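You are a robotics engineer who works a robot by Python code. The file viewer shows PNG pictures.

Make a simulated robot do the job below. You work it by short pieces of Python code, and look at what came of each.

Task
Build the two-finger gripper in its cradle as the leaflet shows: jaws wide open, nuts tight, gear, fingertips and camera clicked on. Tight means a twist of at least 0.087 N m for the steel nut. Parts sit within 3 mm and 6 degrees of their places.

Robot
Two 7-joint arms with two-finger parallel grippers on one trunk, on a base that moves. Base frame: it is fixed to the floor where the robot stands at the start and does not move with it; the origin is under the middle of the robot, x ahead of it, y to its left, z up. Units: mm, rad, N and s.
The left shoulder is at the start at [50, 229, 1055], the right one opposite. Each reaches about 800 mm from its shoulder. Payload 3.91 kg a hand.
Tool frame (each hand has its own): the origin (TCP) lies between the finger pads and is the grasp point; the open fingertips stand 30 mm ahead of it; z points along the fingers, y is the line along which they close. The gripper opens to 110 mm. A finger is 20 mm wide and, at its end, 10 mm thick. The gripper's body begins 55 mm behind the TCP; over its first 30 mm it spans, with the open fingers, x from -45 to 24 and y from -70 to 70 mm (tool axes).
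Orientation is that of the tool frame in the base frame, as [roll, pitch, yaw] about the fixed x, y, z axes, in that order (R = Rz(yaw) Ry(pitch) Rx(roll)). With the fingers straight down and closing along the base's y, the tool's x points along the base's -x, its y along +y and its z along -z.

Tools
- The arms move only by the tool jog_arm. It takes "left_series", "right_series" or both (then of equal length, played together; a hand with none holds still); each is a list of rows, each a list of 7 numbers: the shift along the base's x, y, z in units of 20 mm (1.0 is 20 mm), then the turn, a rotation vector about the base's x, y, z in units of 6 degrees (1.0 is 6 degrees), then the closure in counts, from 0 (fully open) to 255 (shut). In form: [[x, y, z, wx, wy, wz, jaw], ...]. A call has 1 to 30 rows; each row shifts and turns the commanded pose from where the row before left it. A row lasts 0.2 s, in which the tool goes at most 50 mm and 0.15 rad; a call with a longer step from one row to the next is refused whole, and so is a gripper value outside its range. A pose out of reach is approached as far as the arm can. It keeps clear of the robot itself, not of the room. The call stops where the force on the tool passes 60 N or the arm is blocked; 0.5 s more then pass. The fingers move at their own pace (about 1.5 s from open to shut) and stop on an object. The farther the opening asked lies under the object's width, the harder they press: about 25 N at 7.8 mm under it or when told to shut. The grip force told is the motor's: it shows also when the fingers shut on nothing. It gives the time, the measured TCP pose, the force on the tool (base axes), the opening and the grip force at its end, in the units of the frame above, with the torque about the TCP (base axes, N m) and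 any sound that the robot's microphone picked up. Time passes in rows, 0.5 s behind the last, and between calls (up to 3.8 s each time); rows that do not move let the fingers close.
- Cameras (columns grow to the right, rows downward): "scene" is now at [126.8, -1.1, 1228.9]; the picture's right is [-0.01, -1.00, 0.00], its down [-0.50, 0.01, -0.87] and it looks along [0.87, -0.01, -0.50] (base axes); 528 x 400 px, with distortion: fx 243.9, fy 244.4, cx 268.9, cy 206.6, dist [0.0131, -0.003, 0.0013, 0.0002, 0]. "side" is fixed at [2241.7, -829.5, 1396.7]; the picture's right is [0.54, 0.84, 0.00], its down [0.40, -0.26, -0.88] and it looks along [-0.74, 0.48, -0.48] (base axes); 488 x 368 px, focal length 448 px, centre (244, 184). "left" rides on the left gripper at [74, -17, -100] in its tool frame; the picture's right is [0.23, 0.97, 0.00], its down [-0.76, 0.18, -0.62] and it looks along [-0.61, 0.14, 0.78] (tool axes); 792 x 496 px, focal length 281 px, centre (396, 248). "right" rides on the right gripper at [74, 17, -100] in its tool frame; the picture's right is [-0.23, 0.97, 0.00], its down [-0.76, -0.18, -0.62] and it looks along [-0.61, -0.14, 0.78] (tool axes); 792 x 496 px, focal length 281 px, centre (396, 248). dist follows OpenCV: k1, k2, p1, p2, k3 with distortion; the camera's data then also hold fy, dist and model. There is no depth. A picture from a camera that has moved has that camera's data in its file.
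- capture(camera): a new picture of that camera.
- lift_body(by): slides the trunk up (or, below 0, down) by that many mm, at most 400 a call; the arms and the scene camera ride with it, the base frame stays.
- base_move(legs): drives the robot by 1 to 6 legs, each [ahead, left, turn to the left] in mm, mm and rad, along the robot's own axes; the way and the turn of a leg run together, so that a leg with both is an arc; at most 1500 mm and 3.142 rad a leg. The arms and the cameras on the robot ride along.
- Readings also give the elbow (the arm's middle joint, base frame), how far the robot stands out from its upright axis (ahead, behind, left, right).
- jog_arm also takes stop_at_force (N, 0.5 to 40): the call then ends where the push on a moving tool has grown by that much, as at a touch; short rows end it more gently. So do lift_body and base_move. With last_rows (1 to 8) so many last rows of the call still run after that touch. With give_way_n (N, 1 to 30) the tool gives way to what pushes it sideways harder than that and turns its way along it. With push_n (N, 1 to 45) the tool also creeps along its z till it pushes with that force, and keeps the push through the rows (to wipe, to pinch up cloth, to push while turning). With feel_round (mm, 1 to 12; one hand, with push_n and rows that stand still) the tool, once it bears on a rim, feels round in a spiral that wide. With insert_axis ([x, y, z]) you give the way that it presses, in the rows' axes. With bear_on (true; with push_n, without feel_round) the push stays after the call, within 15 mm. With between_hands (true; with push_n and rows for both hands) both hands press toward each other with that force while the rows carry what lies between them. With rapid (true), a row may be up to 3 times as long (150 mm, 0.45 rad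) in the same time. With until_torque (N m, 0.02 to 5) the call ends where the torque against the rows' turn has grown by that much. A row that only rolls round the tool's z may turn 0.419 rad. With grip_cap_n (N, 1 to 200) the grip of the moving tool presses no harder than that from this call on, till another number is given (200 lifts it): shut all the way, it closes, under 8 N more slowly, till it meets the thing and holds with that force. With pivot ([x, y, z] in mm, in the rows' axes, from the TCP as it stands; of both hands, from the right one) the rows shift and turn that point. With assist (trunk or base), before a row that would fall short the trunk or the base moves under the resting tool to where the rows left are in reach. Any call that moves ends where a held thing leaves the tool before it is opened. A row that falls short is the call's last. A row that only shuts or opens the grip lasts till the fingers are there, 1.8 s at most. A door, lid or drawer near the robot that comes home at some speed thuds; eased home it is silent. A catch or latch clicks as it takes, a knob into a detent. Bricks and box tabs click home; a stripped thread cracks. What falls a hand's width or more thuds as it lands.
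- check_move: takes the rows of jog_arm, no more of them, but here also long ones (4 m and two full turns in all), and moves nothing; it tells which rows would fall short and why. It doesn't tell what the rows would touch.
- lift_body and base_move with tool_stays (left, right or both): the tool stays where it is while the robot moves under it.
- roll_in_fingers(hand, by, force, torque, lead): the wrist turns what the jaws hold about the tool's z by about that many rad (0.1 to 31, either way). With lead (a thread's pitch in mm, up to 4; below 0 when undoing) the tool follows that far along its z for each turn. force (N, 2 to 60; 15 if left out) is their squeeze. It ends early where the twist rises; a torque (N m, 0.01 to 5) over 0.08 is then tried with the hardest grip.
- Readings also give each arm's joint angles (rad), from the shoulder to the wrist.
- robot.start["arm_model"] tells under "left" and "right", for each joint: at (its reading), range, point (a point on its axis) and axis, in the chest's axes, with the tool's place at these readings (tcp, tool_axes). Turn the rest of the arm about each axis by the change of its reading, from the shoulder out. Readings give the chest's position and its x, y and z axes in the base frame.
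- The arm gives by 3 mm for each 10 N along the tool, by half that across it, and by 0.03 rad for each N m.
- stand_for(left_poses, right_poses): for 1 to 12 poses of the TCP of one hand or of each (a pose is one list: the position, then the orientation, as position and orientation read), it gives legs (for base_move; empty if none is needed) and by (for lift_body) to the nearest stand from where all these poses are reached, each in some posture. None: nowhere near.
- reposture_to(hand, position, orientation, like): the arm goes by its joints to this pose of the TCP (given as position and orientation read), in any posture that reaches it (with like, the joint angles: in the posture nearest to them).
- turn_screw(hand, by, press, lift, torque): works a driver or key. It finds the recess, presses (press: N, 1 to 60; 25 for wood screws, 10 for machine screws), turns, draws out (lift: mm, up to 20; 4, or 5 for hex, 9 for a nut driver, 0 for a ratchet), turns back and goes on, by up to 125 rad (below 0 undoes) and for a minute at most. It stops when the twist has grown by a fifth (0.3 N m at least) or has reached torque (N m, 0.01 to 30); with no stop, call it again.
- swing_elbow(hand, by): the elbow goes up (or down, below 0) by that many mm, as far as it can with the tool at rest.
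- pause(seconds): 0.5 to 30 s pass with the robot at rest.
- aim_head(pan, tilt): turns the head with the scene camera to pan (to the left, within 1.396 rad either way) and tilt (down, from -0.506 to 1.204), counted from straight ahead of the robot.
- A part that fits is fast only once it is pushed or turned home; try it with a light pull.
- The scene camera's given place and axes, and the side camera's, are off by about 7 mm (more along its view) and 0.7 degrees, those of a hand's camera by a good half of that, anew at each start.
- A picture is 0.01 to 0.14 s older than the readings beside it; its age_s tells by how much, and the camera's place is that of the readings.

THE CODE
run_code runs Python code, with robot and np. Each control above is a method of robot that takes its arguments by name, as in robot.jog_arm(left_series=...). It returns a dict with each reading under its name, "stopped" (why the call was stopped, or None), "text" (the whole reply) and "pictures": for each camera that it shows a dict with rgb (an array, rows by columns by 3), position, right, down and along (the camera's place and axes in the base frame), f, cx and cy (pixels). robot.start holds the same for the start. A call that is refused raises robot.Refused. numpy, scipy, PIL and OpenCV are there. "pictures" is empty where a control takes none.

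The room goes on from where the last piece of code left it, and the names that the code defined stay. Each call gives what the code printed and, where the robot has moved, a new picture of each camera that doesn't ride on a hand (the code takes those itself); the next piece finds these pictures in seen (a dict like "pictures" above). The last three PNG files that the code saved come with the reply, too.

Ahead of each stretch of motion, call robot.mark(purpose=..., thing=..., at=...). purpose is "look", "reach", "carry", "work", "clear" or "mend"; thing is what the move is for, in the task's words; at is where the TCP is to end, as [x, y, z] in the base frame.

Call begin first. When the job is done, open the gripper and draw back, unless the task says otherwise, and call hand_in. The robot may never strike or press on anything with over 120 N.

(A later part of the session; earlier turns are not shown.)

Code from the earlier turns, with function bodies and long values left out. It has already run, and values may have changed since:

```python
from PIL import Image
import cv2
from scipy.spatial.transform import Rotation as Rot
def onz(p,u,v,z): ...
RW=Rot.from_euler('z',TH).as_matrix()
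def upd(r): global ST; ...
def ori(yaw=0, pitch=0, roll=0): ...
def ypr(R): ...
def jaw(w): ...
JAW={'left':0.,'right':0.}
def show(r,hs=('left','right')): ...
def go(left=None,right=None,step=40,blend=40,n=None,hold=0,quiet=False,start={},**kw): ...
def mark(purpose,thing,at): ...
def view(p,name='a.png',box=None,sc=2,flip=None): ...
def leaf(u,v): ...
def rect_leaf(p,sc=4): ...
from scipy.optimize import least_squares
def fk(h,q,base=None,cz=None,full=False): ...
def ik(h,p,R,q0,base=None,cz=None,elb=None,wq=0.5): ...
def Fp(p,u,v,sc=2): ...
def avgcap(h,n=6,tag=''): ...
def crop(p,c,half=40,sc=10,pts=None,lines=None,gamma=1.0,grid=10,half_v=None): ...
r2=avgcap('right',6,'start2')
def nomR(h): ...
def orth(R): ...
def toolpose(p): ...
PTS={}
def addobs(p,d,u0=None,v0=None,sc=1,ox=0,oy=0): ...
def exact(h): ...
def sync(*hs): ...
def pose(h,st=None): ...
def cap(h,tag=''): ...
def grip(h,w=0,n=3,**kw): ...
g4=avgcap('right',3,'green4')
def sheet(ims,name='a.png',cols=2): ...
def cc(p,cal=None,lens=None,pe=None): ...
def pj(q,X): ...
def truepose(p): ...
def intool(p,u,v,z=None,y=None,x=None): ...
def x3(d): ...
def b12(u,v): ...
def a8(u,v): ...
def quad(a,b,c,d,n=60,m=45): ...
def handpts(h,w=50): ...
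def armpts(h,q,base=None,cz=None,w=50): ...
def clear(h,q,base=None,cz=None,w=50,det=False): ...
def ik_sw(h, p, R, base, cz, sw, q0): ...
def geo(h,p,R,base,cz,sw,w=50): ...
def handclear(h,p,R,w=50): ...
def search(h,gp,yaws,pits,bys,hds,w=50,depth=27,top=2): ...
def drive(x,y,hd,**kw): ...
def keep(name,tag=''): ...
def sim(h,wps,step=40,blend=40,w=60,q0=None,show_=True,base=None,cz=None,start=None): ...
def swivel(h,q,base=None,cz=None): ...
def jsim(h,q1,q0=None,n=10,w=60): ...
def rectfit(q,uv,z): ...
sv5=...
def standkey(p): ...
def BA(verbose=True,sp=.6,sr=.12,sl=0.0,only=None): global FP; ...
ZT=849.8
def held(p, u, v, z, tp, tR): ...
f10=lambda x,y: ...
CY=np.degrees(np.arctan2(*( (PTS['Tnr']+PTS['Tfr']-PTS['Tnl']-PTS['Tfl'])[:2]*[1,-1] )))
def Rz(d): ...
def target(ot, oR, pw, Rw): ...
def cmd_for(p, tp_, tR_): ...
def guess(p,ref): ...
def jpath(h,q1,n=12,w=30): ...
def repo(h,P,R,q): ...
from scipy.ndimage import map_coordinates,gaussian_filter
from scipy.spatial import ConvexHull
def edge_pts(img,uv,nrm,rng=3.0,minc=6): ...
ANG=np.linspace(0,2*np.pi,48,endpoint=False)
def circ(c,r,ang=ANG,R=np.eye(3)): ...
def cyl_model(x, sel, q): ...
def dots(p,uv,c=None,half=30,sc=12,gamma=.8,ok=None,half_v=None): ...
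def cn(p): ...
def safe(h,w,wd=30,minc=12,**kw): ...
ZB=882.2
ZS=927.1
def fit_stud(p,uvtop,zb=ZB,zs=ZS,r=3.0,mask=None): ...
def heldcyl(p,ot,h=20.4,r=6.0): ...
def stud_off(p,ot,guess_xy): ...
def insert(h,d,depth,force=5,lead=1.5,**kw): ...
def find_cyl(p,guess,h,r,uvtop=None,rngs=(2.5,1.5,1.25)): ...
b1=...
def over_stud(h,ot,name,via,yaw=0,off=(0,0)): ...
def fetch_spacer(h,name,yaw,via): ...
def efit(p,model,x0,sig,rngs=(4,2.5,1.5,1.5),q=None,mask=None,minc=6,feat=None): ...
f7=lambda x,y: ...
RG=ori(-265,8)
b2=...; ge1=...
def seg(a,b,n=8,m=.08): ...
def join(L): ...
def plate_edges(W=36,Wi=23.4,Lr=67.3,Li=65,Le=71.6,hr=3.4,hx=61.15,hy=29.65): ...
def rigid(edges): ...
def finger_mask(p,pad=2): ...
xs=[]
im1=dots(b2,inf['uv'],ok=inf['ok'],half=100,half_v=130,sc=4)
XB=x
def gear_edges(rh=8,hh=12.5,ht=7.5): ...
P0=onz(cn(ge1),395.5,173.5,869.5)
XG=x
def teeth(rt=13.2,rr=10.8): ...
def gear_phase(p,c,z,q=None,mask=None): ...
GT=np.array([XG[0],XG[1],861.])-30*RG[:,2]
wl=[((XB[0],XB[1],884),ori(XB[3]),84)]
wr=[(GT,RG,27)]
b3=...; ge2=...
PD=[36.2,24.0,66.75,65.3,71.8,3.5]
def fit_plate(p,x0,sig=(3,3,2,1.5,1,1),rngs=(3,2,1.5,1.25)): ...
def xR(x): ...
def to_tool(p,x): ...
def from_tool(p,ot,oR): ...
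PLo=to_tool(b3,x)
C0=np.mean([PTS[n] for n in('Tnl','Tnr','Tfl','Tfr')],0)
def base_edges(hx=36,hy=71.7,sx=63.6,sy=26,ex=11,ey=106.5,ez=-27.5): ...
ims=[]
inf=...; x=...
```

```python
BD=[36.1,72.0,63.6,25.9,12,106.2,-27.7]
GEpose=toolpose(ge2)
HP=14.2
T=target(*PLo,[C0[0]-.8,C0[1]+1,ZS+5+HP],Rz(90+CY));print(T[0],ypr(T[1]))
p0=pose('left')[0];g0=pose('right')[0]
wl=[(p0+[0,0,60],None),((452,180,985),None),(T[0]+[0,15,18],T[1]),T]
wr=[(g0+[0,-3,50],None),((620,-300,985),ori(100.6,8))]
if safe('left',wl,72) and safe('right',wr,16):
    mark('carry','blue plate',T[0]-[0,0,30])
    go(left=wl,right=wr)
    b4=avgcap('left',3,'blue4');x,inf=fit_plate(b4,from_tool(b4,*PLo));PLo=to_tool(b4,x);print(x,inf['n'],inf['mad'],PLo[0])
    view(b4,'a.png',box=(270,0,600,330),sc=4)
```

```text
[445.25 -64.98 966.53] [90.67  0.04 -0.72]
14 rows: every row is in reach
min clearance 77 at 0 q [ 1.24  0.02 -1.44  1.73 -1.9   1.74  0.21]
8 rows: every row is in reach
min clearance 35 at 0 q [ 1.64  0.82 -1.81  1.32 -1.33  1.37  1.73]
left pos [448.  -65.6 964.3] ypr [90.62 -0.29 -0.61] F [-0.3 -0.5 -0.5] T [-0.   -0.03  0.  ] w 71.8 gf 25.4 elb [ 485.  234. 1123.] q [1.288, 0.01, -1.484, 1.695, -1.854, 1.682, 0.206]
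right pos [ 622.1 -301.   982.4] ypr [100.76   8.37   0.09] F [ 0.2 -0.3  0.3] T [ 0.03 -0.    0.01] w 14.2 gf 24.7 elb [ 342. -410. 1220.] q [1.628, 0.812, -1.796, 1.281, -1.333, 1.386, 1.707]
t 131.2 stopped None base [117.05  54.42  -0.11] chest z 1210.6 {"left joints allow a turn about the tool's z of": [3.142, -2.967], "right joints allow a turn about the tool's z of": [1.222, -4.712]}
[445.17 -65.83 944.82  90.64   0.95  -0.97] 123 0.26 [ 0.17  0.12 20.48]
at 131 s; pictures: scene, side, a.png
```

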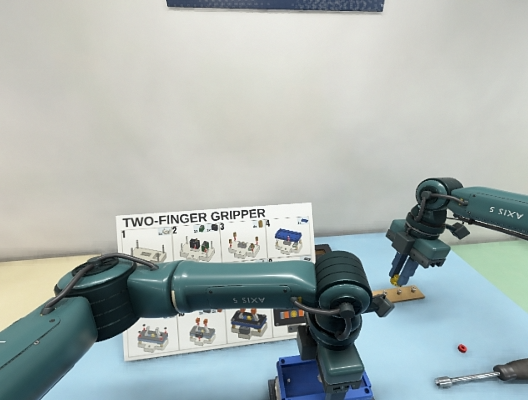

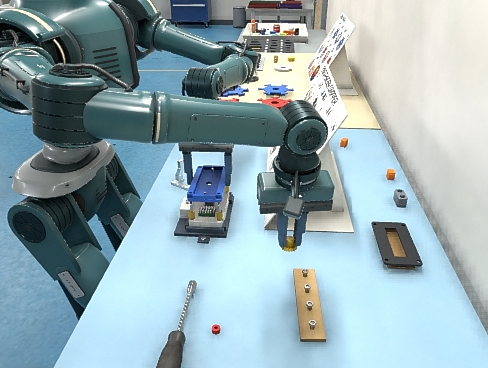

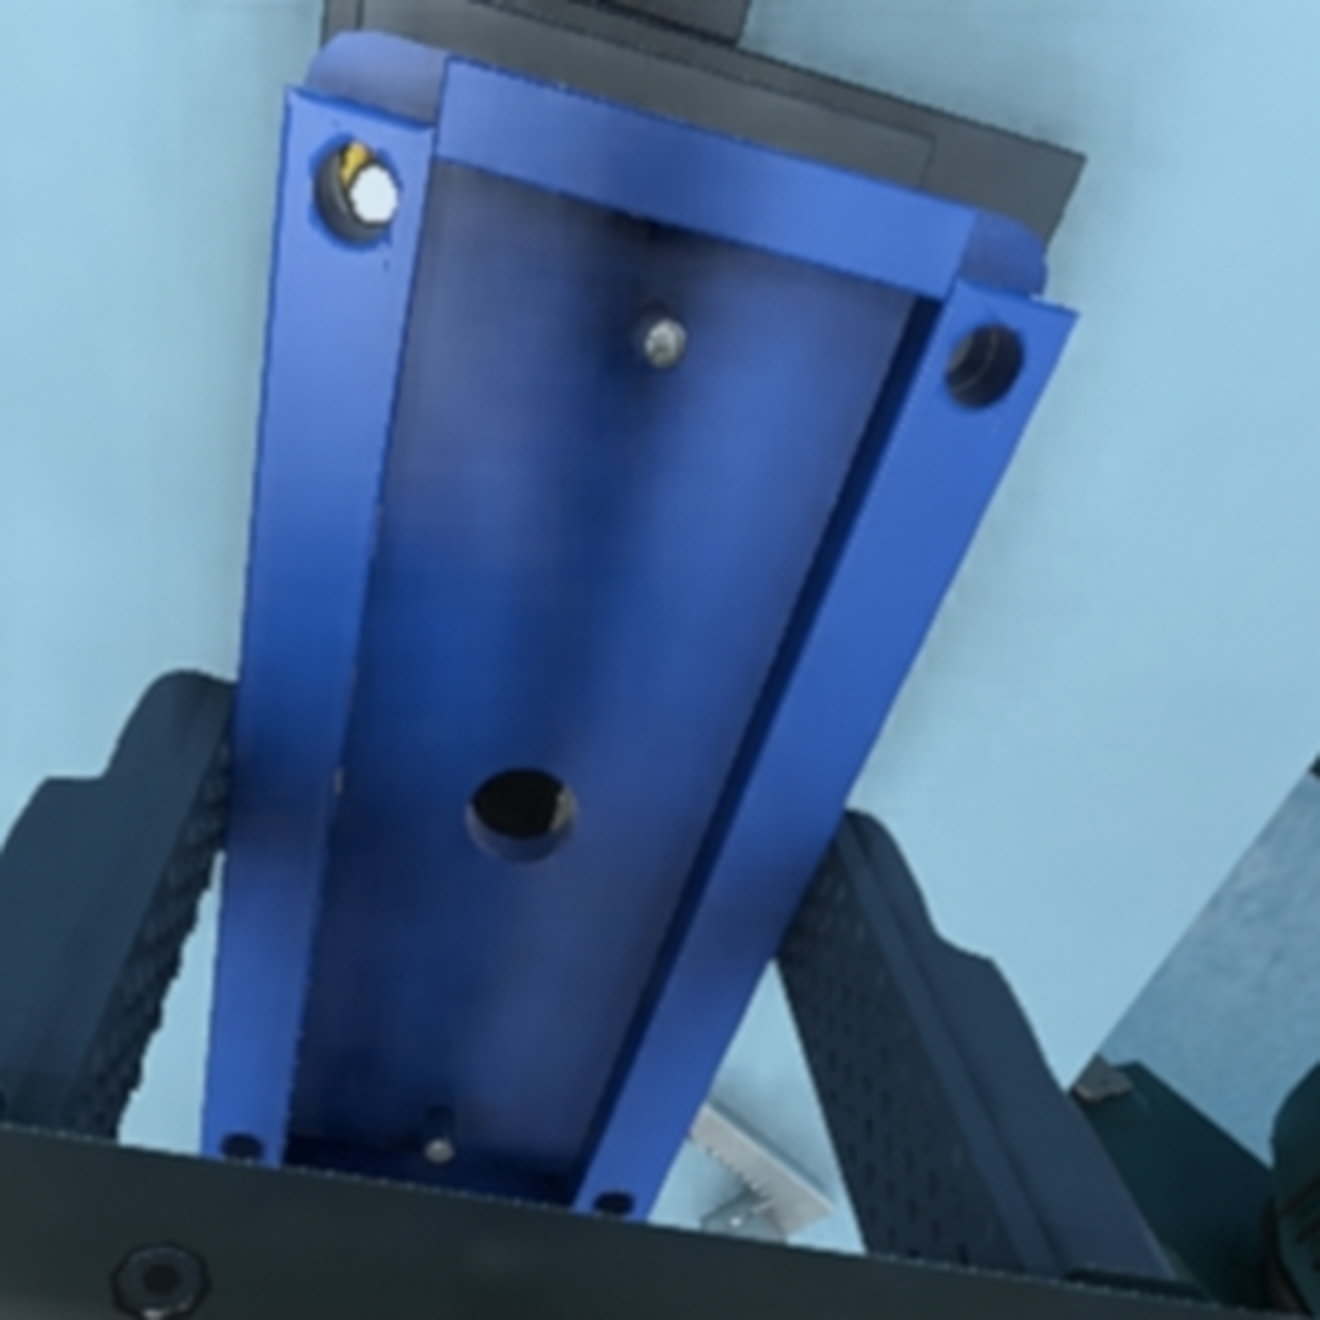

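```python
q=cn(b4);tp,tR=toolpose(b4)
P0=onz(q,362.75,48.25,ZS);xs_,inf=efit(b4,rigid(lambda r:circ((0,0,0),r,ANG)),[P0[0],P0[1],ZS,0,0,0,2.4],[2,2,.01,.01,.01,.01,.3],q=q,rngs=(1.5,1.25));print('stud',xs_,inf['mad'])
zt=tp[2]-20.3
hs=[];uvs=[inf['uv']]
for uv in[(358.5,48.5),(516,91.3)]:
    P0=onz(q,*uv,zt);xh,inf=efit(b4,rigid(lambda r:circ((0,0,0),r,ANG)),[P0[0],P0[1],zt,0,0,0,3.5],[2,2,.01,.01,.01,.01,.2],q=q,rngs=(1.5,1.25));print('hole',xh[:3],xh[6],inf['mad']);hs.append(xh[:3]);uvs.append(inf['uv'])
print('yaw of hole pair',np.degrees(np.arctan2(*(hs[0]-hs[1])[1::-1])),np.linalg.norm(hs[0]-hs[1]),'tool',tp,ypr(tR),'stud pair',np.linalg.norm((PTS['Tfr']-PTS['Tnr'])[:2]),np.linalg.norm((PTS['Tfl']-PTS['Tnl'])[:2]))
print('plate corner of cradle',onz(q,270+1087/4-.5,156/4-.5,854.5),onz(cc(sv5),527.3,44,854.5),onz(cc(g4),304.8,70.8,854.5))
dots(b4,np.vstack(uvs[:2]),half=24,sc=16).save('a.png')
```

```text
stud [ 475.46 -125.45  927.1    -0.     -0.      0.      2.18] 0.19
hole [ 475.58 -126.37  945.  ] 3.674616622882302 0.25
hole [ 415.99 -127.23  945.  ] 3.511764096177486 0.08
yaw of hole pair 0.8272299811653606 59.59635651448693 tool [445.06 -65.54 965.3 ] [90.53 -0.32 -0.64] stud pair 58.73549473486924 58.910604419024125
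plate corner of cradle [ 378.96 -149.18  854.5 ] [ 380.99 -150.34  854.5 ] [ 382.34 -151.14  854.5 ]
at 131 s; pictures: a.png
```

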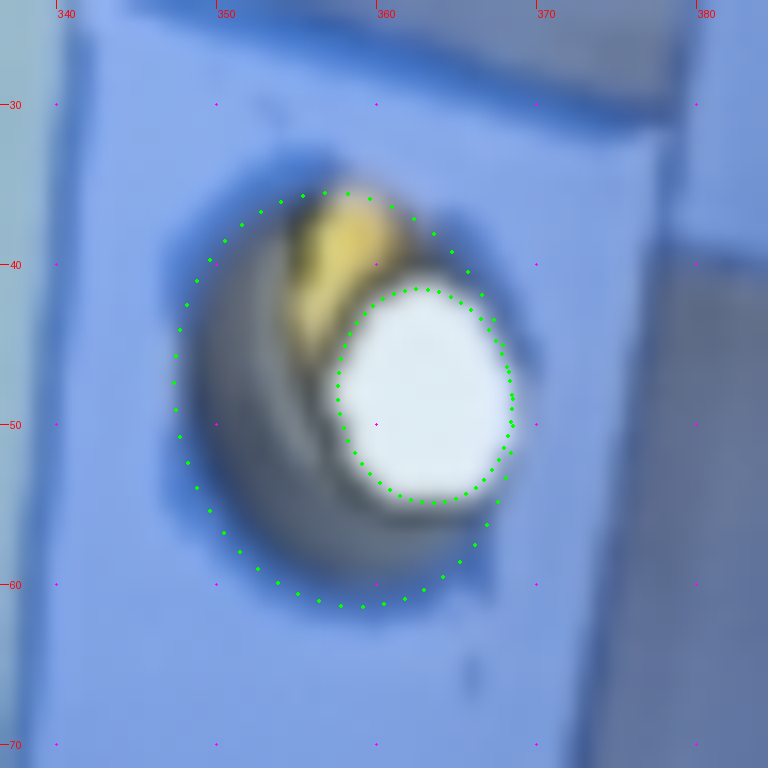

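```python
def insert(h,d,depth,force=5,R=None,**kw):
    p0,R0=pose(h);rv=[0,0,0] if R is None else [float(v) for v in RW@Rot.from_matrix(R@R0.T).as_rotvec()/np.radians(6)]
    rows=[[float(v) for v in RW@np.array([d[0],d[1],0])/20]+rv+[JAW[h]]];left=depth
    while left>1e-6:
        s_=min(left,2.5 if len(rows)<3 else 5);left-=s_;rows.append([0,0,-s_/20,0,0,0,JAW[h]])
    r=upd(robot.jog_arm(**{h+'_series':rows},stop_at_force=force,**kw));show(r,[h]);sync(h);print('went',(pose(h)[0]-p0).round(2),ypr(pose(h)[1]));return r
r=insert('left',(.25,.75),30,force=7,R=ori(90.55,.45,0))
b5=avgcap('left',3,'blue5');print('bottom z',pose('left')[0][2]-34.5);view(b5,'a.png',box=(270,0,600,330),sc=3)
```

```text
left pos [448.3 -64.5 936.2] ypr [90.56  0.46 -0.26] F [ 0.  -0.9  0. ] T [-0.09  0.07 -0.02] w 71.9 gf 25.2 elb [ 482.  231. 1114.] q [1.251, 0.009, -1.531, 1.663, -1.887, 1.644, 0.185]
t 133.2 stopped None base [117.11  54.34  -0.11] chest z 1210.6 {"left joints allow a turn about the tool's z of": [3.142, -2.967]}
went [  1.28   2.12 -28.44] [90.52  0.4  -0.16]
bottom z 902.3693973747556
at 133 s; pictures: scene, side, a.png
```

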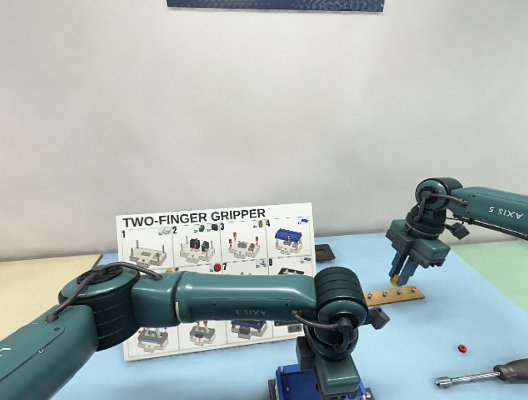

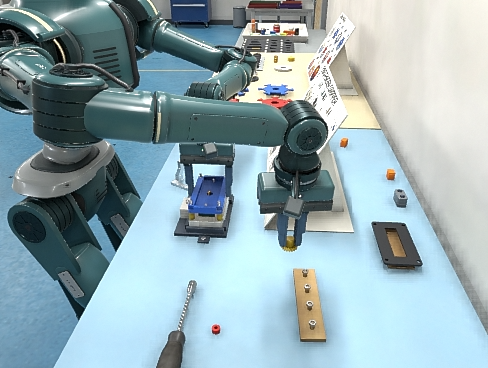

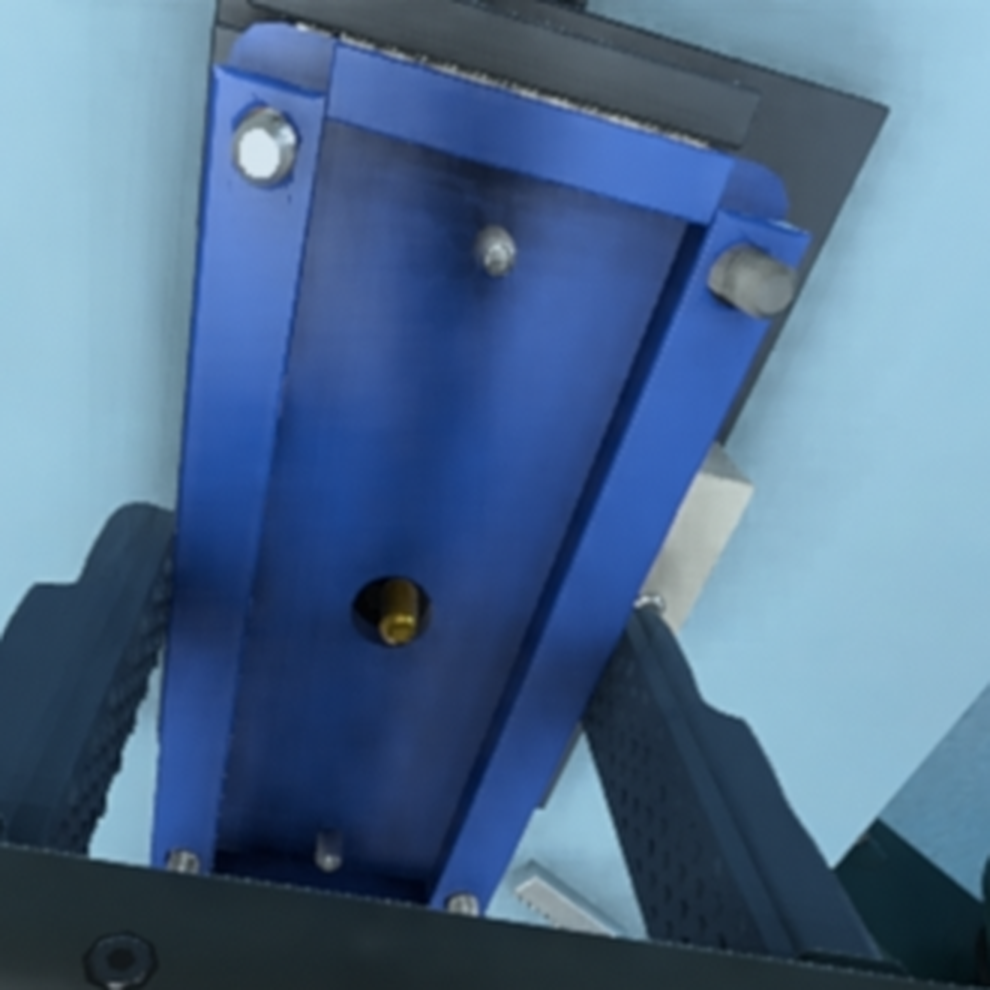

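```python
mark('clear','blue plate',(340,200,1000))
grip('left',84,2);sync('left');p0=pose('left')[0]
wl=[(p0+[0,0,60],None,84),((435,200,1000),ori(90),30)]
if safe('left',wl,84):
    go(left=wl)
    mark('reach','red ring',(321,283,883))
    r=drive(27,62,-6)
    ge3=avgcap('right',3,'gear3');b6=avgcap('left',3,'red1a')
    sheet([crop(ge3,(397,198),38,12)],'a.png');view(b6,'b.png',sc=1.6)
```

```text
left pos [448.2 -64.6 935.1] ypr [90.5   0.86 -0.03] F [ 0.1 -0.2  0.1] T [0.02 0.01 0.  ] w 83.7 gf 0.0 elb [ 482.  230. 1110.] q [1.251, 0.005, -1.532, 1.653, -1.883, 1.646, 0.182]
t 133.9 stopped None base [117.11  54.34  -0.11] chest z 1210.6 {'left_mean force': [-0.26, -0.06, 0.24], 'right_mean force': [0.34, -0.01, -0.17], "left joints allow a turn about the tool's z of": [3.142, -2.967]}
12 rows: every row is in reach
min clearance 89 at 0 q [ 1.26  0.96 -1.32  2.41 -1.7   1.69 -0.04]
left pos [ 435.5  200.2 1000. ] ypr [90.33 -0.4  -0.03] F [-0.1  0.6  0.1] T [ 0.01 -0.    0.03] w 29.8 gf 0.0 elb [ 407.  500. 1163.] q [1.326, 0.949, -1.381, 2.396, -1.677, 1.66, -0.028]
t 137.0 stopped None base [117.11  54.34  -0.11] chest z 1205.6 {"left joints allow a turn about the tool's z of": [2.967, -2.967]}
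left pos [342.9 209.1 998.8] ypr [90.68 -0.34 -0.21] F [0.2 0.2 0.4] T [-0.03  0.    0.  ] w 29.8 gf 0.2 elb [ 312.  509. 1162.] q [1.326, 0.949, -1.381, 2.396, -1.677, 1.662, -0.026]
right pos [ 533.6 -289.2  982.4] ypr [101.16   8.37   0.09] F [-0.1 -0.3 -0.2] T [-0.03 -0.03 -0.03] w 14.2 gf 25.1 elb [ 257. -402. 1224.] q [1.662, 0.808, -1.841, 1.286, -1.306, 1.374, 1.705]
t 138.4 stopped None base [27.   67.11 -0.1 ] chest z 1207.1 {}
[608.0, 295.0, 532.0, 506.0]
at 138 s; pictures: scene, side, a.png, b.png
```

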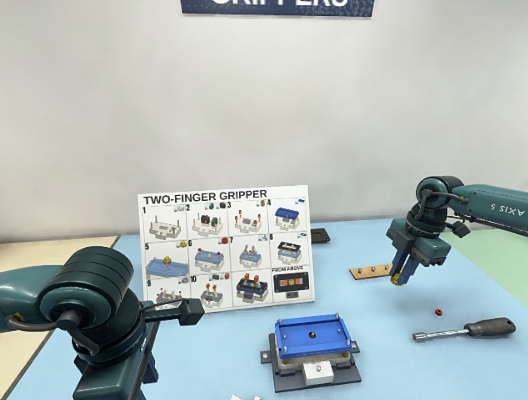

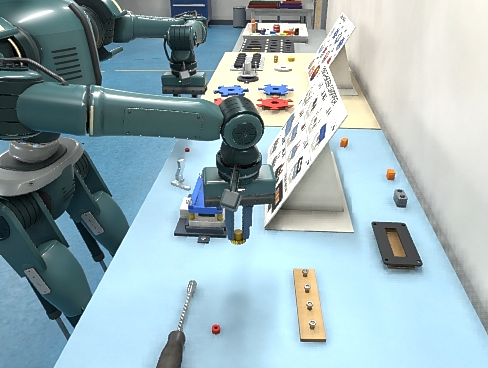

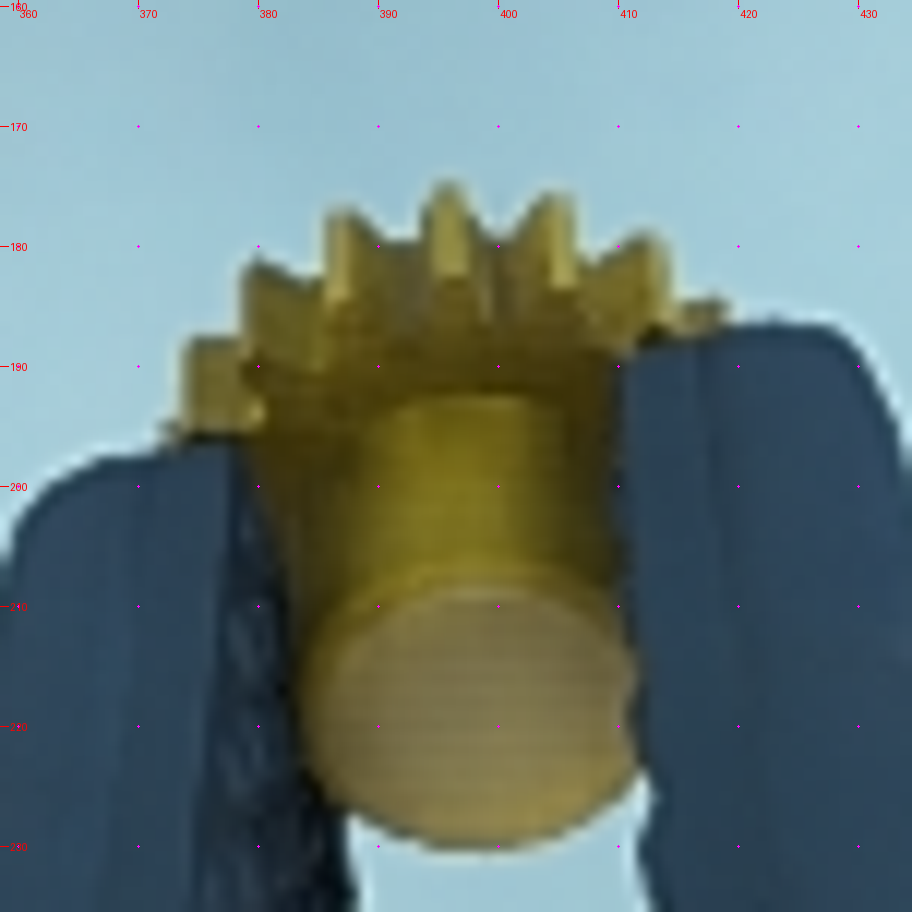

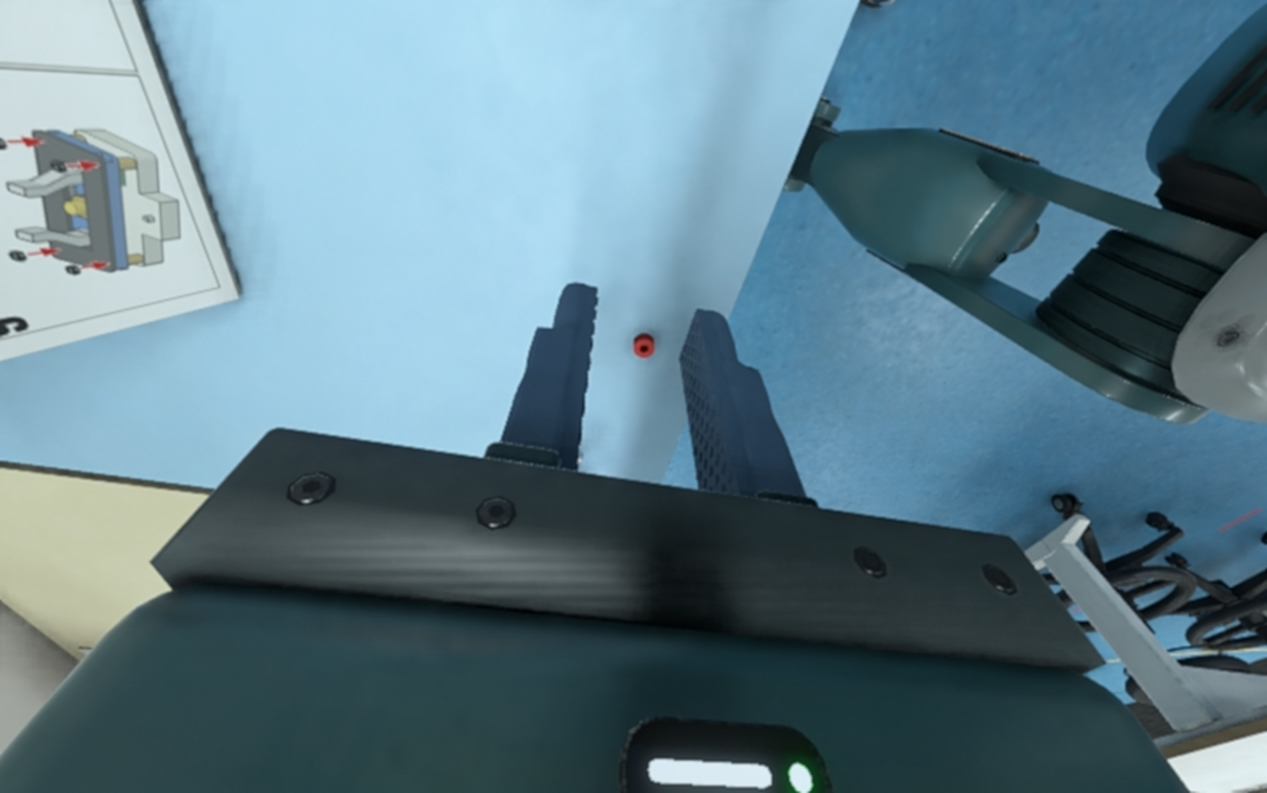

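```python
def virt(p,tp,tR):
    t0,R0=toolpose(p);q=dict(cn(p));M=tR@R0.T;q['position']=tp+M@(q['position']-t0)
    for k in('right','down','along'): q[k]=M@q[k]
    return q
qv=virt(ge3,*GEpose);print(GEpose[0],ypr(GEpose[1]))
tips=np.array([(374.2,187.7),(379.5,181),(386.8,176.7),(395.7,174.6),(404.8,175.6),(412.8,178.8),(418.6,184.4)])
Pt=np.array([onz(qv,u,v,ZT) for u,v in tips])
def rs(x): a=np.radians(x[2]-20*np.arange(7));return (np.c_[x[0]+x[3]*np.cos(a),x[1]+x[3]*np.sin(a)]-Pt[:,:2]).ravel()
s_=least_squares(rs,[708,-173,-35,13.3]);print(s_.x,np.abs(s_.fun).max());GE=s_.x
for z in(868.5,869.5,870.5):
    P0=onz(qv,397.8,219,z);x,inf=efit(ge3,rigid(lambda r:circ((0,0,0),r,ANG)),[P0[0],P0[1],z,0,0,0,7.8],[2,2,.01,.01,.01,.01,.3],q=qv,rngs=(1.5,1.25),mask=finger_mask(ge3,0));print(z,x[:2],x[6],inf['mad'])
print('teeth top z',[round(float(z),1) for z in np.arange(855,860,.25) if abs(pj(qv,[Pt[3][0],Pt[3][1],z])[0][1]-182.6)<.2])
P0=onz(cn(b6),402.3,217,858);x,inf=efit(b6,cyl_model,[P0[0],P0[1],ZT,8,7],[5,5,.01,2,1],q=cn(b6),rngs=(1.5,1.5,1.25));print('red1',x,inf['mad']);XR1=x
```

```text
[ 709.04 -175.61  889.35] [94.72  7.83 -0.1 ]
[ 708.82 -172.3   -34.95   13.5 ] 0.12086301370118235
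868.5 [ 708.9  -172.31] 7.855472614213149 0.12
869.5 [ 708.83 -173.15] 7.782259850081288 0.16
870.5 [ 708.75 -173.99] 7.7142051301700265 0.16
teeth top z [857.0, 857.2]
red1 [320.23 288.68 849.8    7.8    6.56] 0.09
at 138 s; pictures: none, as the robot has not moved
```

```python
tp,tR=GEpose;GEo=(tR.T@(np.array([GE[0],GE[1],ZT])-tp),tR.T@Rz(5.05))
T=target(*GEo,[C0[0],C0[1],952],Rz(10.6));print(T[0],ypr(T[1]))
wr=[(T[0]+[20,-50,8],T[1]),T]
R1o=np.array([-3.5,0,0]);RL=ori(90.6)
wl=[(np.array([XR1[0],XR1[1],960])-RL@R1o+[3,-10,0],RL,26),(np.array([XR1[0],XR1[1],915])-RL@R1o,RL,26)]
if safe('right',wr,16) and safe('left',wl,26):
    mark('carry','gear',T[0]-[0,0,45])
    go(left=wl,right=wr)
    ge4=avgcap('right',3,'gear4');b7=avgcap('left',3,'red1b')
    x,inf=fit_plate(ge4,[C0[0],C0[1],916.7,90.6,0,0],sig=(4,4,1,.5,.05,.05),rngs=(5,3,2,1.5));print(x,inf['n'],inf['mad']);XP=x
    sheet([dots(ge4,inf['uv'],ok=inf['ok'],c=(395,130),half=110,half_v=130,sc=4),crop(ge4,(393,170),25,14)],'a.png')
```

```text
[447.01 -69.31 991.55] [100.27   7.83  -0.1 ]
8 rows: every row is in reach
min clearance 117 at 2 q [ 1.72  0.59 -1.84  1.83 -1.41  1.25  2.48]
5 rows: every row is in reach
min clearance 209 at 4 q [ 1.11  1.26 -1.54  2.45 -1.98  1.43 -0.24]
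left pos [321.1 283.7 915.7] ypr [90.56  0.06 -0.03] F [ 0.2 -0.6  0.3] T [ 0.05 -0.01 -0.03] w 25.9 gf 0.0 elb [ 228.  566. 1157.] q [1.087, 1.257, -1.511, 2.445, -1.976, 1.429, -0.248]
right pos [447.8 -66.4 992.9] ypr [100.07   7.91  -0.15] F [ 0.5 -0.2 -0.1] T [ 0.01  0.03 -0.03] w 14.2 gf 24.9 elb [ 301. -347. 1238.] q [1.717, 0.576, -1.834, 1.805, -1.405, 1.255, 2.473]
t 140.4 stopped None base [26.5  67.11 -0.1 ] chest z 1207.6 {"left joints allow a turn about the tool's z of": [2.793, -3.316], "right joints allow a turn about the tool's z of": [0.524, -5.411]}
[446.03 -65.56 916.74  90.68  -0.02  -0.  ] 113 0.23
at 140 s; pictures: scene, side, a.png
```

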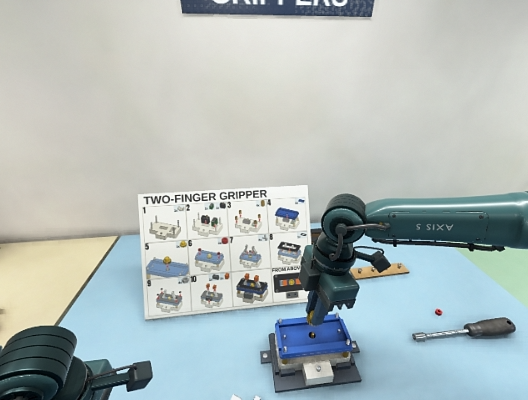

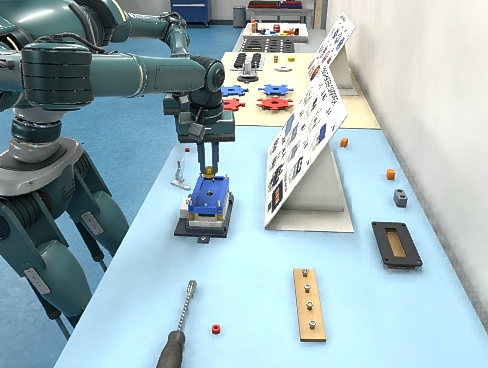

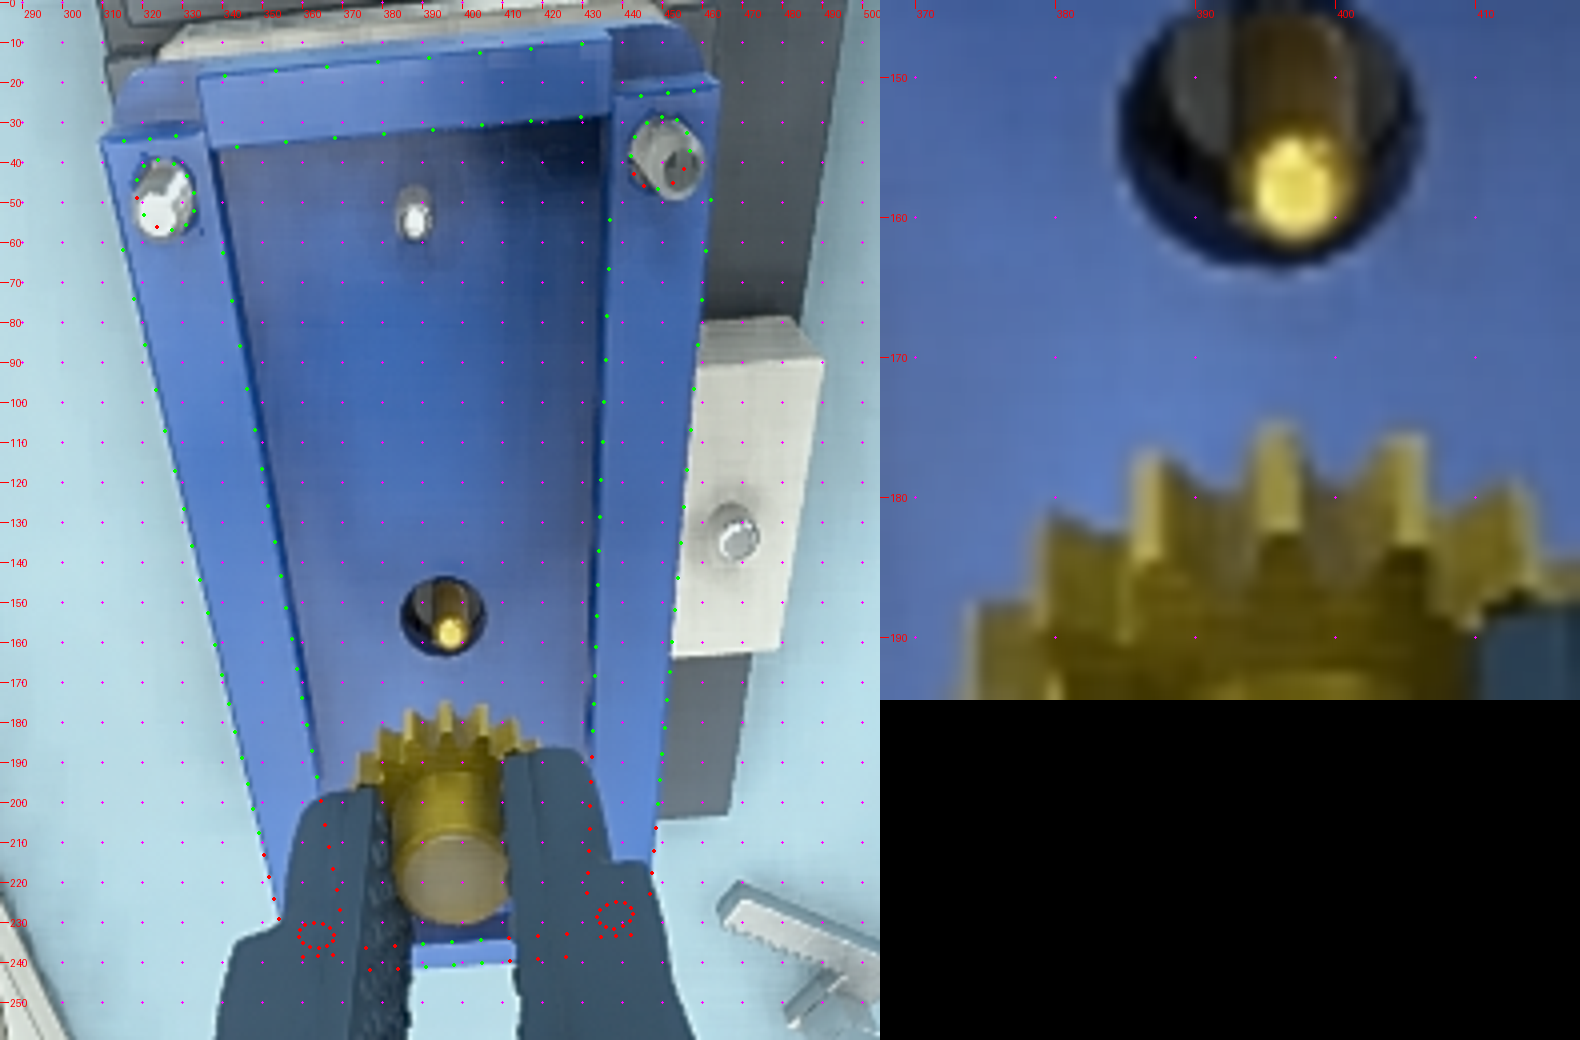

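```python
q=cn(ge4);SH=onz(q,397,158.1,916.3);print('shaft',SH,SH[:2]-XP[:2],[onz(q,395.3,153.3,z).round(1) for z in(906,907,908,909)],'pin',[onz(q,388,54.5,z).round(1) for z in(914,915,916)])
dSH=SH[:2]-XP[:2]
x,inf=efit(b7,cyl_model,[XR1[0],XR1[1],ZT,7.8,6.55],[5,5,.01,1,.5],q=cn(b7),rngs=(3,2,1.5,1.25));print('red1',x,inf['mad']);XR1=x
im=dots(b7,inf['uv'],ok=inf['ok'],half=20,sc=12)
T=target(*GEo,[SH[0],SH[1],920],Rz(10.6))
go(right=[T],left=[(np.array([x[0],x[1],882.5])-RL@R1o,RL,23)],step=14)
ge5=avgcap('right',3,'gear5');x,inf=fit_plate(ge5,list(XP),sig=(4,4,1,.5,.05,.05),rngs=(4,3,2,1.5));print(x,inf['n'],inf['mad']);XP=x
gb=from_tool(ge5,*GEo);print('gear bottom',gb,'d',XP[:2]+dSH-gb[:2],'left',pose('left')[0])
im.save('a.png')
```

```text
shaft [445.15 -66.76 916.3 ] [-0.88 -1.2 ] [array([446.1, -64.7, 906. ]), array([446.1, -65.2, 907. ]), array([446.1, -65.7, 908. ]), array([446.1, -66.3, 909. ])] pin [array([ 446.8, -121.6,  914. ]), array([ 446.8, -121.8,  915. ]), array([ 446.8, -122. ,  916. ])]
red1 [318.69 287.17 849.8    7.73   6.82] 0.07
left pos [321.1 282.5 882.2] ypr [90.56  0.06  0.03] F [-0.2 -0.8 -0.3] T [ 0.   -0.02 -0.04] w 23.1 gf 0.1 elb [ 230.  561. 1143.] q [1.016, 1.225, -1.557, 2.393, -2.077, 1.37, -0.241]
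right pos [446.3 -69.  958.6] ypr [99.96  7.91 -0.15] F [-0.5  0.8 -0.1] T [-0.01 -0.03  0.  ] w 14.2 gf 25.0 elb [ 301. -346. 1224.] q [1.655, 0.574, -1.871, 1.798, -1.47, 1.197, 2.477]
t 141.6 stopped None base [26.5  67.11 -0.1 ] chest z 1207.6 {"left joints allow a turn about the tool's z of": [2.793, -3.316], "right joints allow a turn about the tool's z of": [0.524, -5.411]}
[446.38 -65.68 916.47  90.7   -0.06  -0.  ] 102 0.34
gear bottom [445.2  -67.45 918.4   10.44   0.13   0.15] d [0.3  0.56] left [321.12 282.46 882.2 ]
at 142 s; pictures: scene, side, a.png
```

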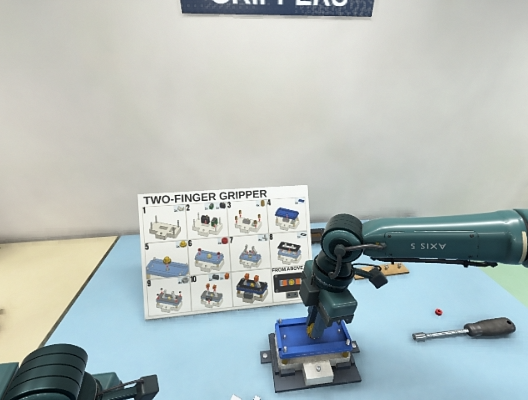

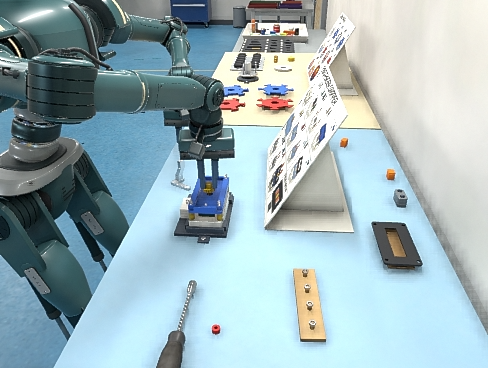

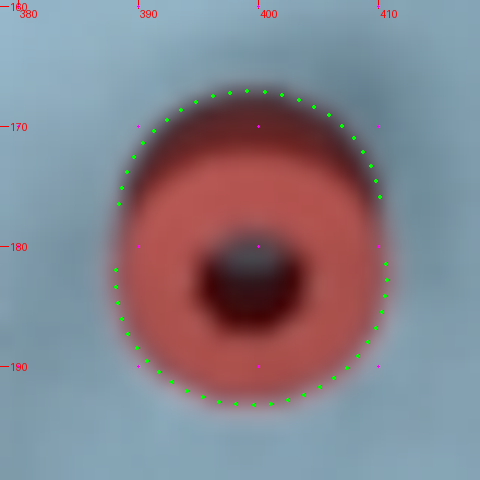

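```python
mark('work','gear',pose('right')[0]-[0,0,10])
d=XP[:2]+dSH-gb[:2]
r=insert('right',d,13,force=5)
ge6=avgcap('right',3,'gear6');print(from_tool(ge6,*GEo),r.get('sound'),r['text'][-300:])
crop(ge6,(397,198),45,9).save('a.png')
```

```text
right pos [447.  -69.8 946.3] ypr [100.07   7.91  -0.21] F [ 0.9  0.5 -0.7] T [ 0.05 -0.04  0.01] w 14.2 gf 24.6 elb [ 303. -345. 1217.] q [1.635, 0.567, -1.88, 1.787, -1.489, 1.18, 2.478]
t 143.5 stopped stopped in row 5 (right hand): the force on the tool changed by as much as was asked; the commanded pose now lies on the row's line, as far along as the tool got base [26.5  67.11 -0.1 ] chest z 1207.5 {"right joints allow a turn about the tool's z of": [0.524, -5.411], 'heard': 'snap', 'stopped in row 5 (right hand)': "the force on the tool changed by as much as was asked; the commanded pose now lies on the row's line, as far along as the tool got"}
went [  0.74   1.04 -10.38] [100.1    7.95  -0.19]
[446.1  -66.4  908.02  10.41  -0.09   0.12] None 1207.5]
chest axes: [[0.6886, 0.7252, 0.0001], [-0.7252, 0.6886, -0.0001], [-0.0001, 0.0, 1.0]]
head pan, tilt: [-0.01, 0.524]
heard: snap
stopped in row 5 (right hand): the force on the tool changed by as much as was asked; the commanded pose now lies on the row's line, as far along as the tool got
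at 144 s; pictures: scene, side, a.png
```

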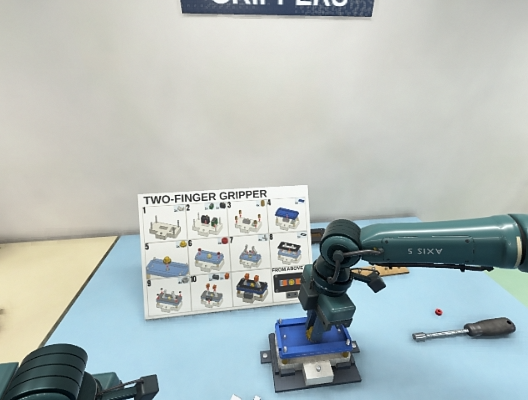

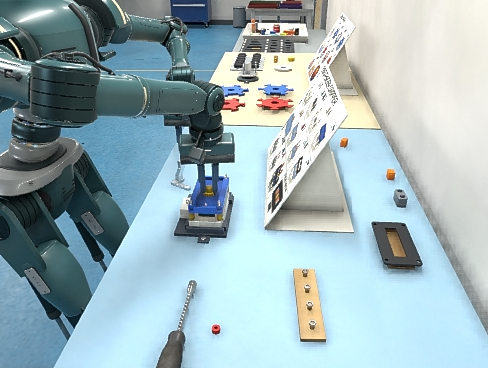

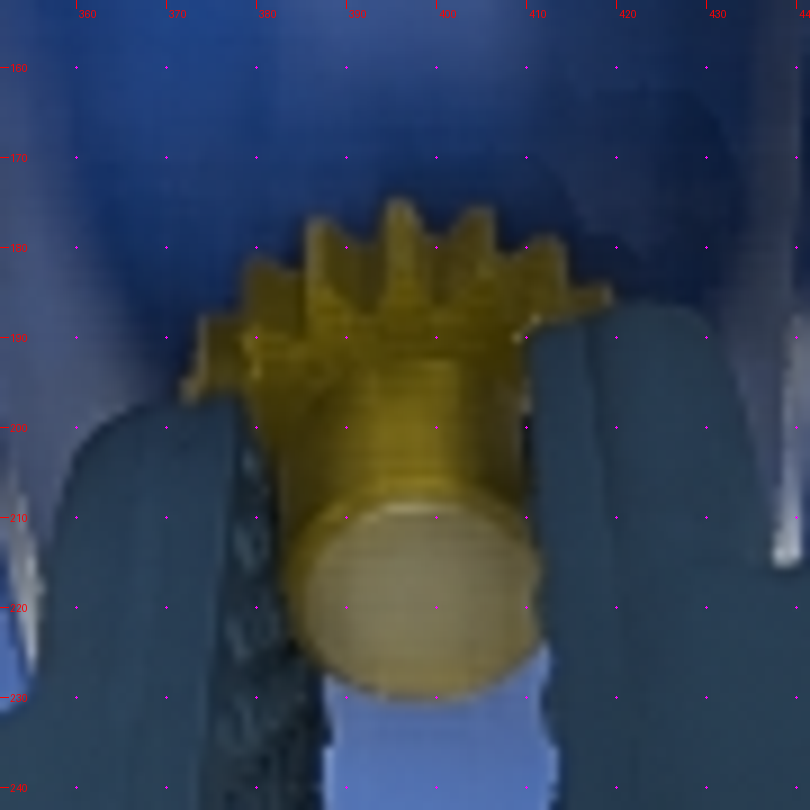

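```python
def rowz(h,dz,dxy=(0,0)): return [float(v) for v in RW@np.array([dxy[0],dxy[1],dz])/20]+[0,0,0,JAW[h]]
def jog(h,rows,**kw):
    r=upd(robot.jog_arm(**{h+'_series':rows},**kw));show(r,[h]);sync(h);return r
z0=pose('right')[0][2]
r=jog('right',[rowz('right',-2),rowz('right',-2),rowz('right',0),rowz('right',0),rowz('right',0)]);print(pose('right')[0][2]-z0)
r=jog('right',[rowz('right',2),rowz('right',2),rowz('right',1.3),rowz('right',1.2),rowz('right',0),rowz('right',0),rowz('right',0),rowz('right',0)]);print(pose('right')[0][2]-z0)
ge7=avgcap('right',3,'gear7');x,inf=fit_plate(ge7,list(XP),sig=(4,4,3,.5,.05,.05),rngs=(4,3,2,1.5));print(x,inf['n'],inf['mad'],from_tool(ge7,*GEo))
sheet([crop(ge6,(397,198),45,9),crop(ge7,(397,198),45,9)],'a.png')
```

```text
right pos [447.2 -69.9 946.2] ypr [100.19   8.02  -0.21] F [-0.7 -0.4 10.8] T [-0.01  0.11  0.01] w 14.2 gf 25.1 elb [ 301. -347. 1218.] q [1.632, 0.567, -1.878, 1.785, -1.489, 1.18, 2.473]
t 144.6 stopped None base [26.5  67.11 -0.1 ] chest z 1208.0 {'left_mean force': [0.2, 0.13, 0.27], 'right_mean force': [-0.53, -0.94, 10.65], "right joints allow a turn about the tool's z of": [0.524, -5.411]}
-0.11268094073204793
right pos [446.5 -68.6 949.1] ypr [100.07   8.02  -0.15] F [-0.4  0.7 -1.1] T [ 0.02 -0.01  0.  ] w 14.2 gf 24.8 elb [ 306. -347. 1220.] q [1.637, 0.569, -1.876, 1.789, -1.485, 1.185, 2.477]
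t 146.3 stopped None base [26.5  67.11 -0.1 ] chest z 1206.9 {'left_mean force': [0.11, -0.03, -0.12], 'right_mean force': [-0.66, 0.62, -0.74], "right joints allow a turn about the tool's z of": [0.524, -5.411]}
2.606347347744304
[446.08 -65.27 917.28  90.66  -0.1   -0.  ] 98 0.31 [445.24 -66.02 910.63  10.42  -0.02   0.14]
at 146 s; pictures: scene, side, a.png
```

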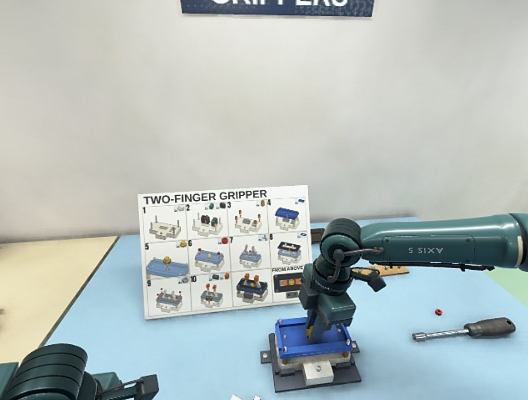

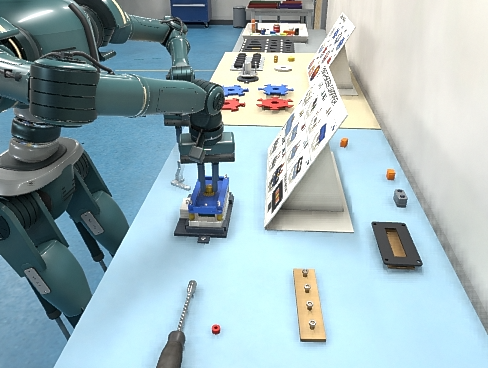

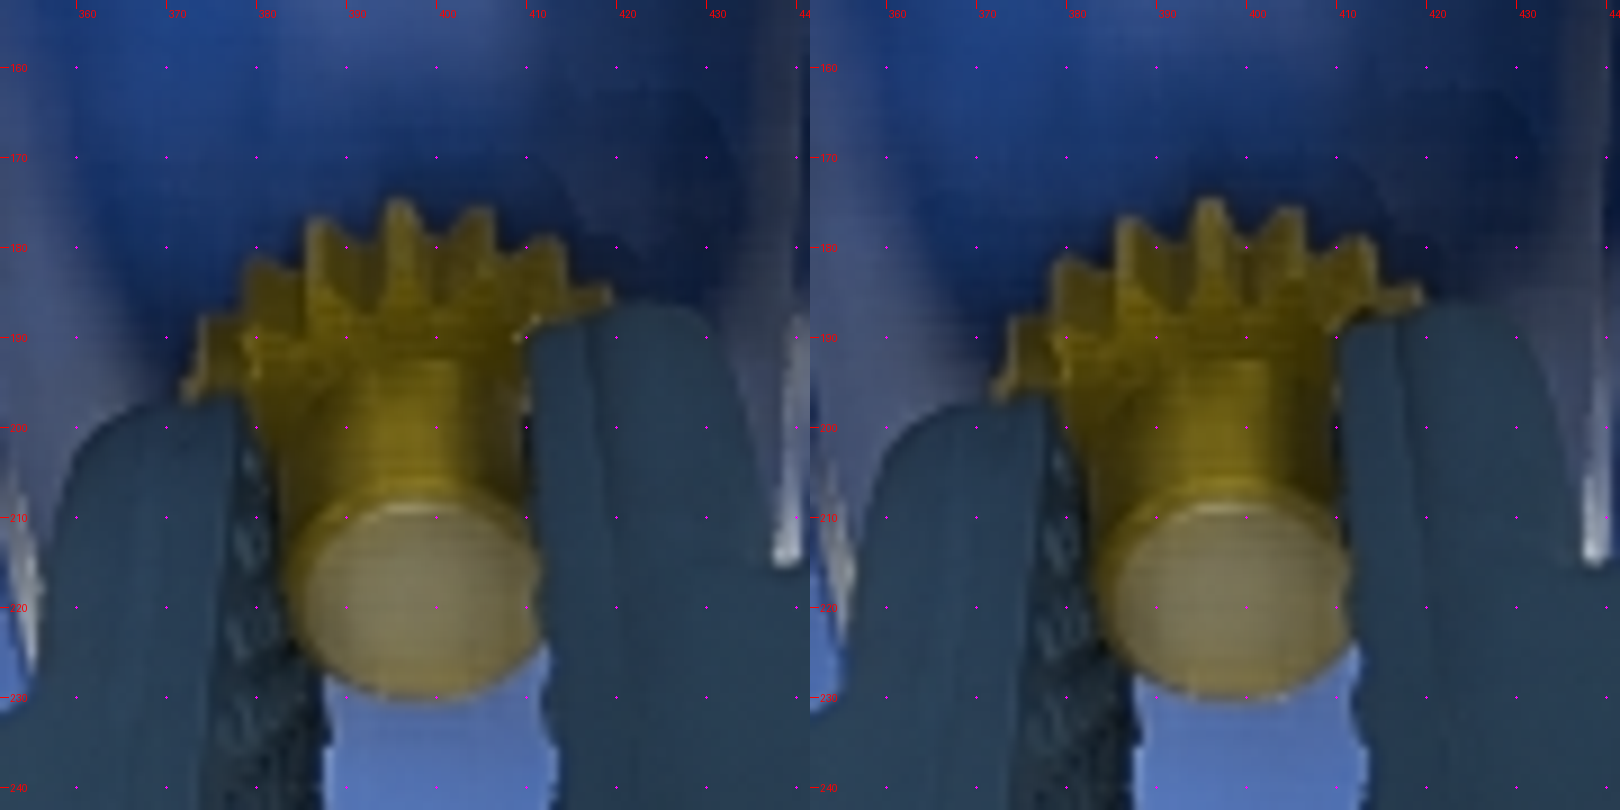

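```python
r=jog('right',[rowz('right',-2),rowz('right',-1.5),rowz('right',-1)],stop_at_force=5);print(pose('right')[0][2]-z0)
mark('clear','gear',pose('right')[0]+[0,0,60])
r=upd(robot.jog_arm(left_series=[[0]*6+[255]]*4,right_series=[[0]*6+[jaw(25)]]*4,grip_cap_n=20));JAW['left']=255.;JAW['right']=jaw(25);show(r)
b8=avgcap('left',3,'red1c');tp,tR=toolpose(b8);x,inf=efit(b8,cyl_model,[tp[0],XR1[1],ZT,7.8,6.7],[5,5,.01,.3,.2],q=cn(b8),rngs=(3,2,1.5,1.25),mask=finger_mask(b8,0));otL=tR.T@(np.array([x[0],x[1],ZT])-tp);print(x,inf['n'],inf['mad'],otL)
dots(b8,inf['uv'],ok=inf['ok'],half=30,sc=10).save('a.png')
```

```text
right pos [446.7 -68.5 946.8] ypr [100.07   7.91  -0.21] F [-0.8 -0.3  5.7] T [0.02 0.01 0.  ] w 14.2 gf 25.7 elb [ 302. -344. 1218.] q [1.632, 0.567, -1.876, 1.787, -1.491, 1.182, 2.477]
t 147.1 stopped None base [26.5  67.11 -0.1 ] chest z 1207.0 {"right joints allow a turn about the tool's z of": [0.524, -5.411]}
0.6297463427274579
left pos [321.  282.4 882.5] ypr [90.56  0.06  0.03] F [-0.2 -0.  -0.5] T [-0.01  0.    0.  ] w 12.8 gf 16.4 elb [ 230.  561. 1143.] q [1.016, 1.225, -1.555, 2.393, -2.077, 1.37, -0.243]
right pos [446.6 -68.6 946.9] ypr [100.07   7.91  -0.15] F [0.6 0.6 0.6] T [-0.   -0.01 -0.04] w 24.5 gf 0.0 elb [ 302. -344. 1218.] q [1.632, 0.567, -1.876, 1.787, -1.491, 1.183, 2.477]
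t 148.9 stopped None base [26.5  67.11 -0.1 ] chest z 1206.9 {'left_mean force': [0.21, 0.13, 0.02], 'right_mean force': [0.11, 0.25, 0.03], "left joints allow a turn about the tool's z of": [2.793, -3.316], "right joints allow a turn about the tool's z of": [0.524, -5.411]}
[318.31 288.69 849.8    7.96   6.81] 31 0.09 [-4.69  0.21 33.24]
at 149 s; pictures: scene, side, a.png
```

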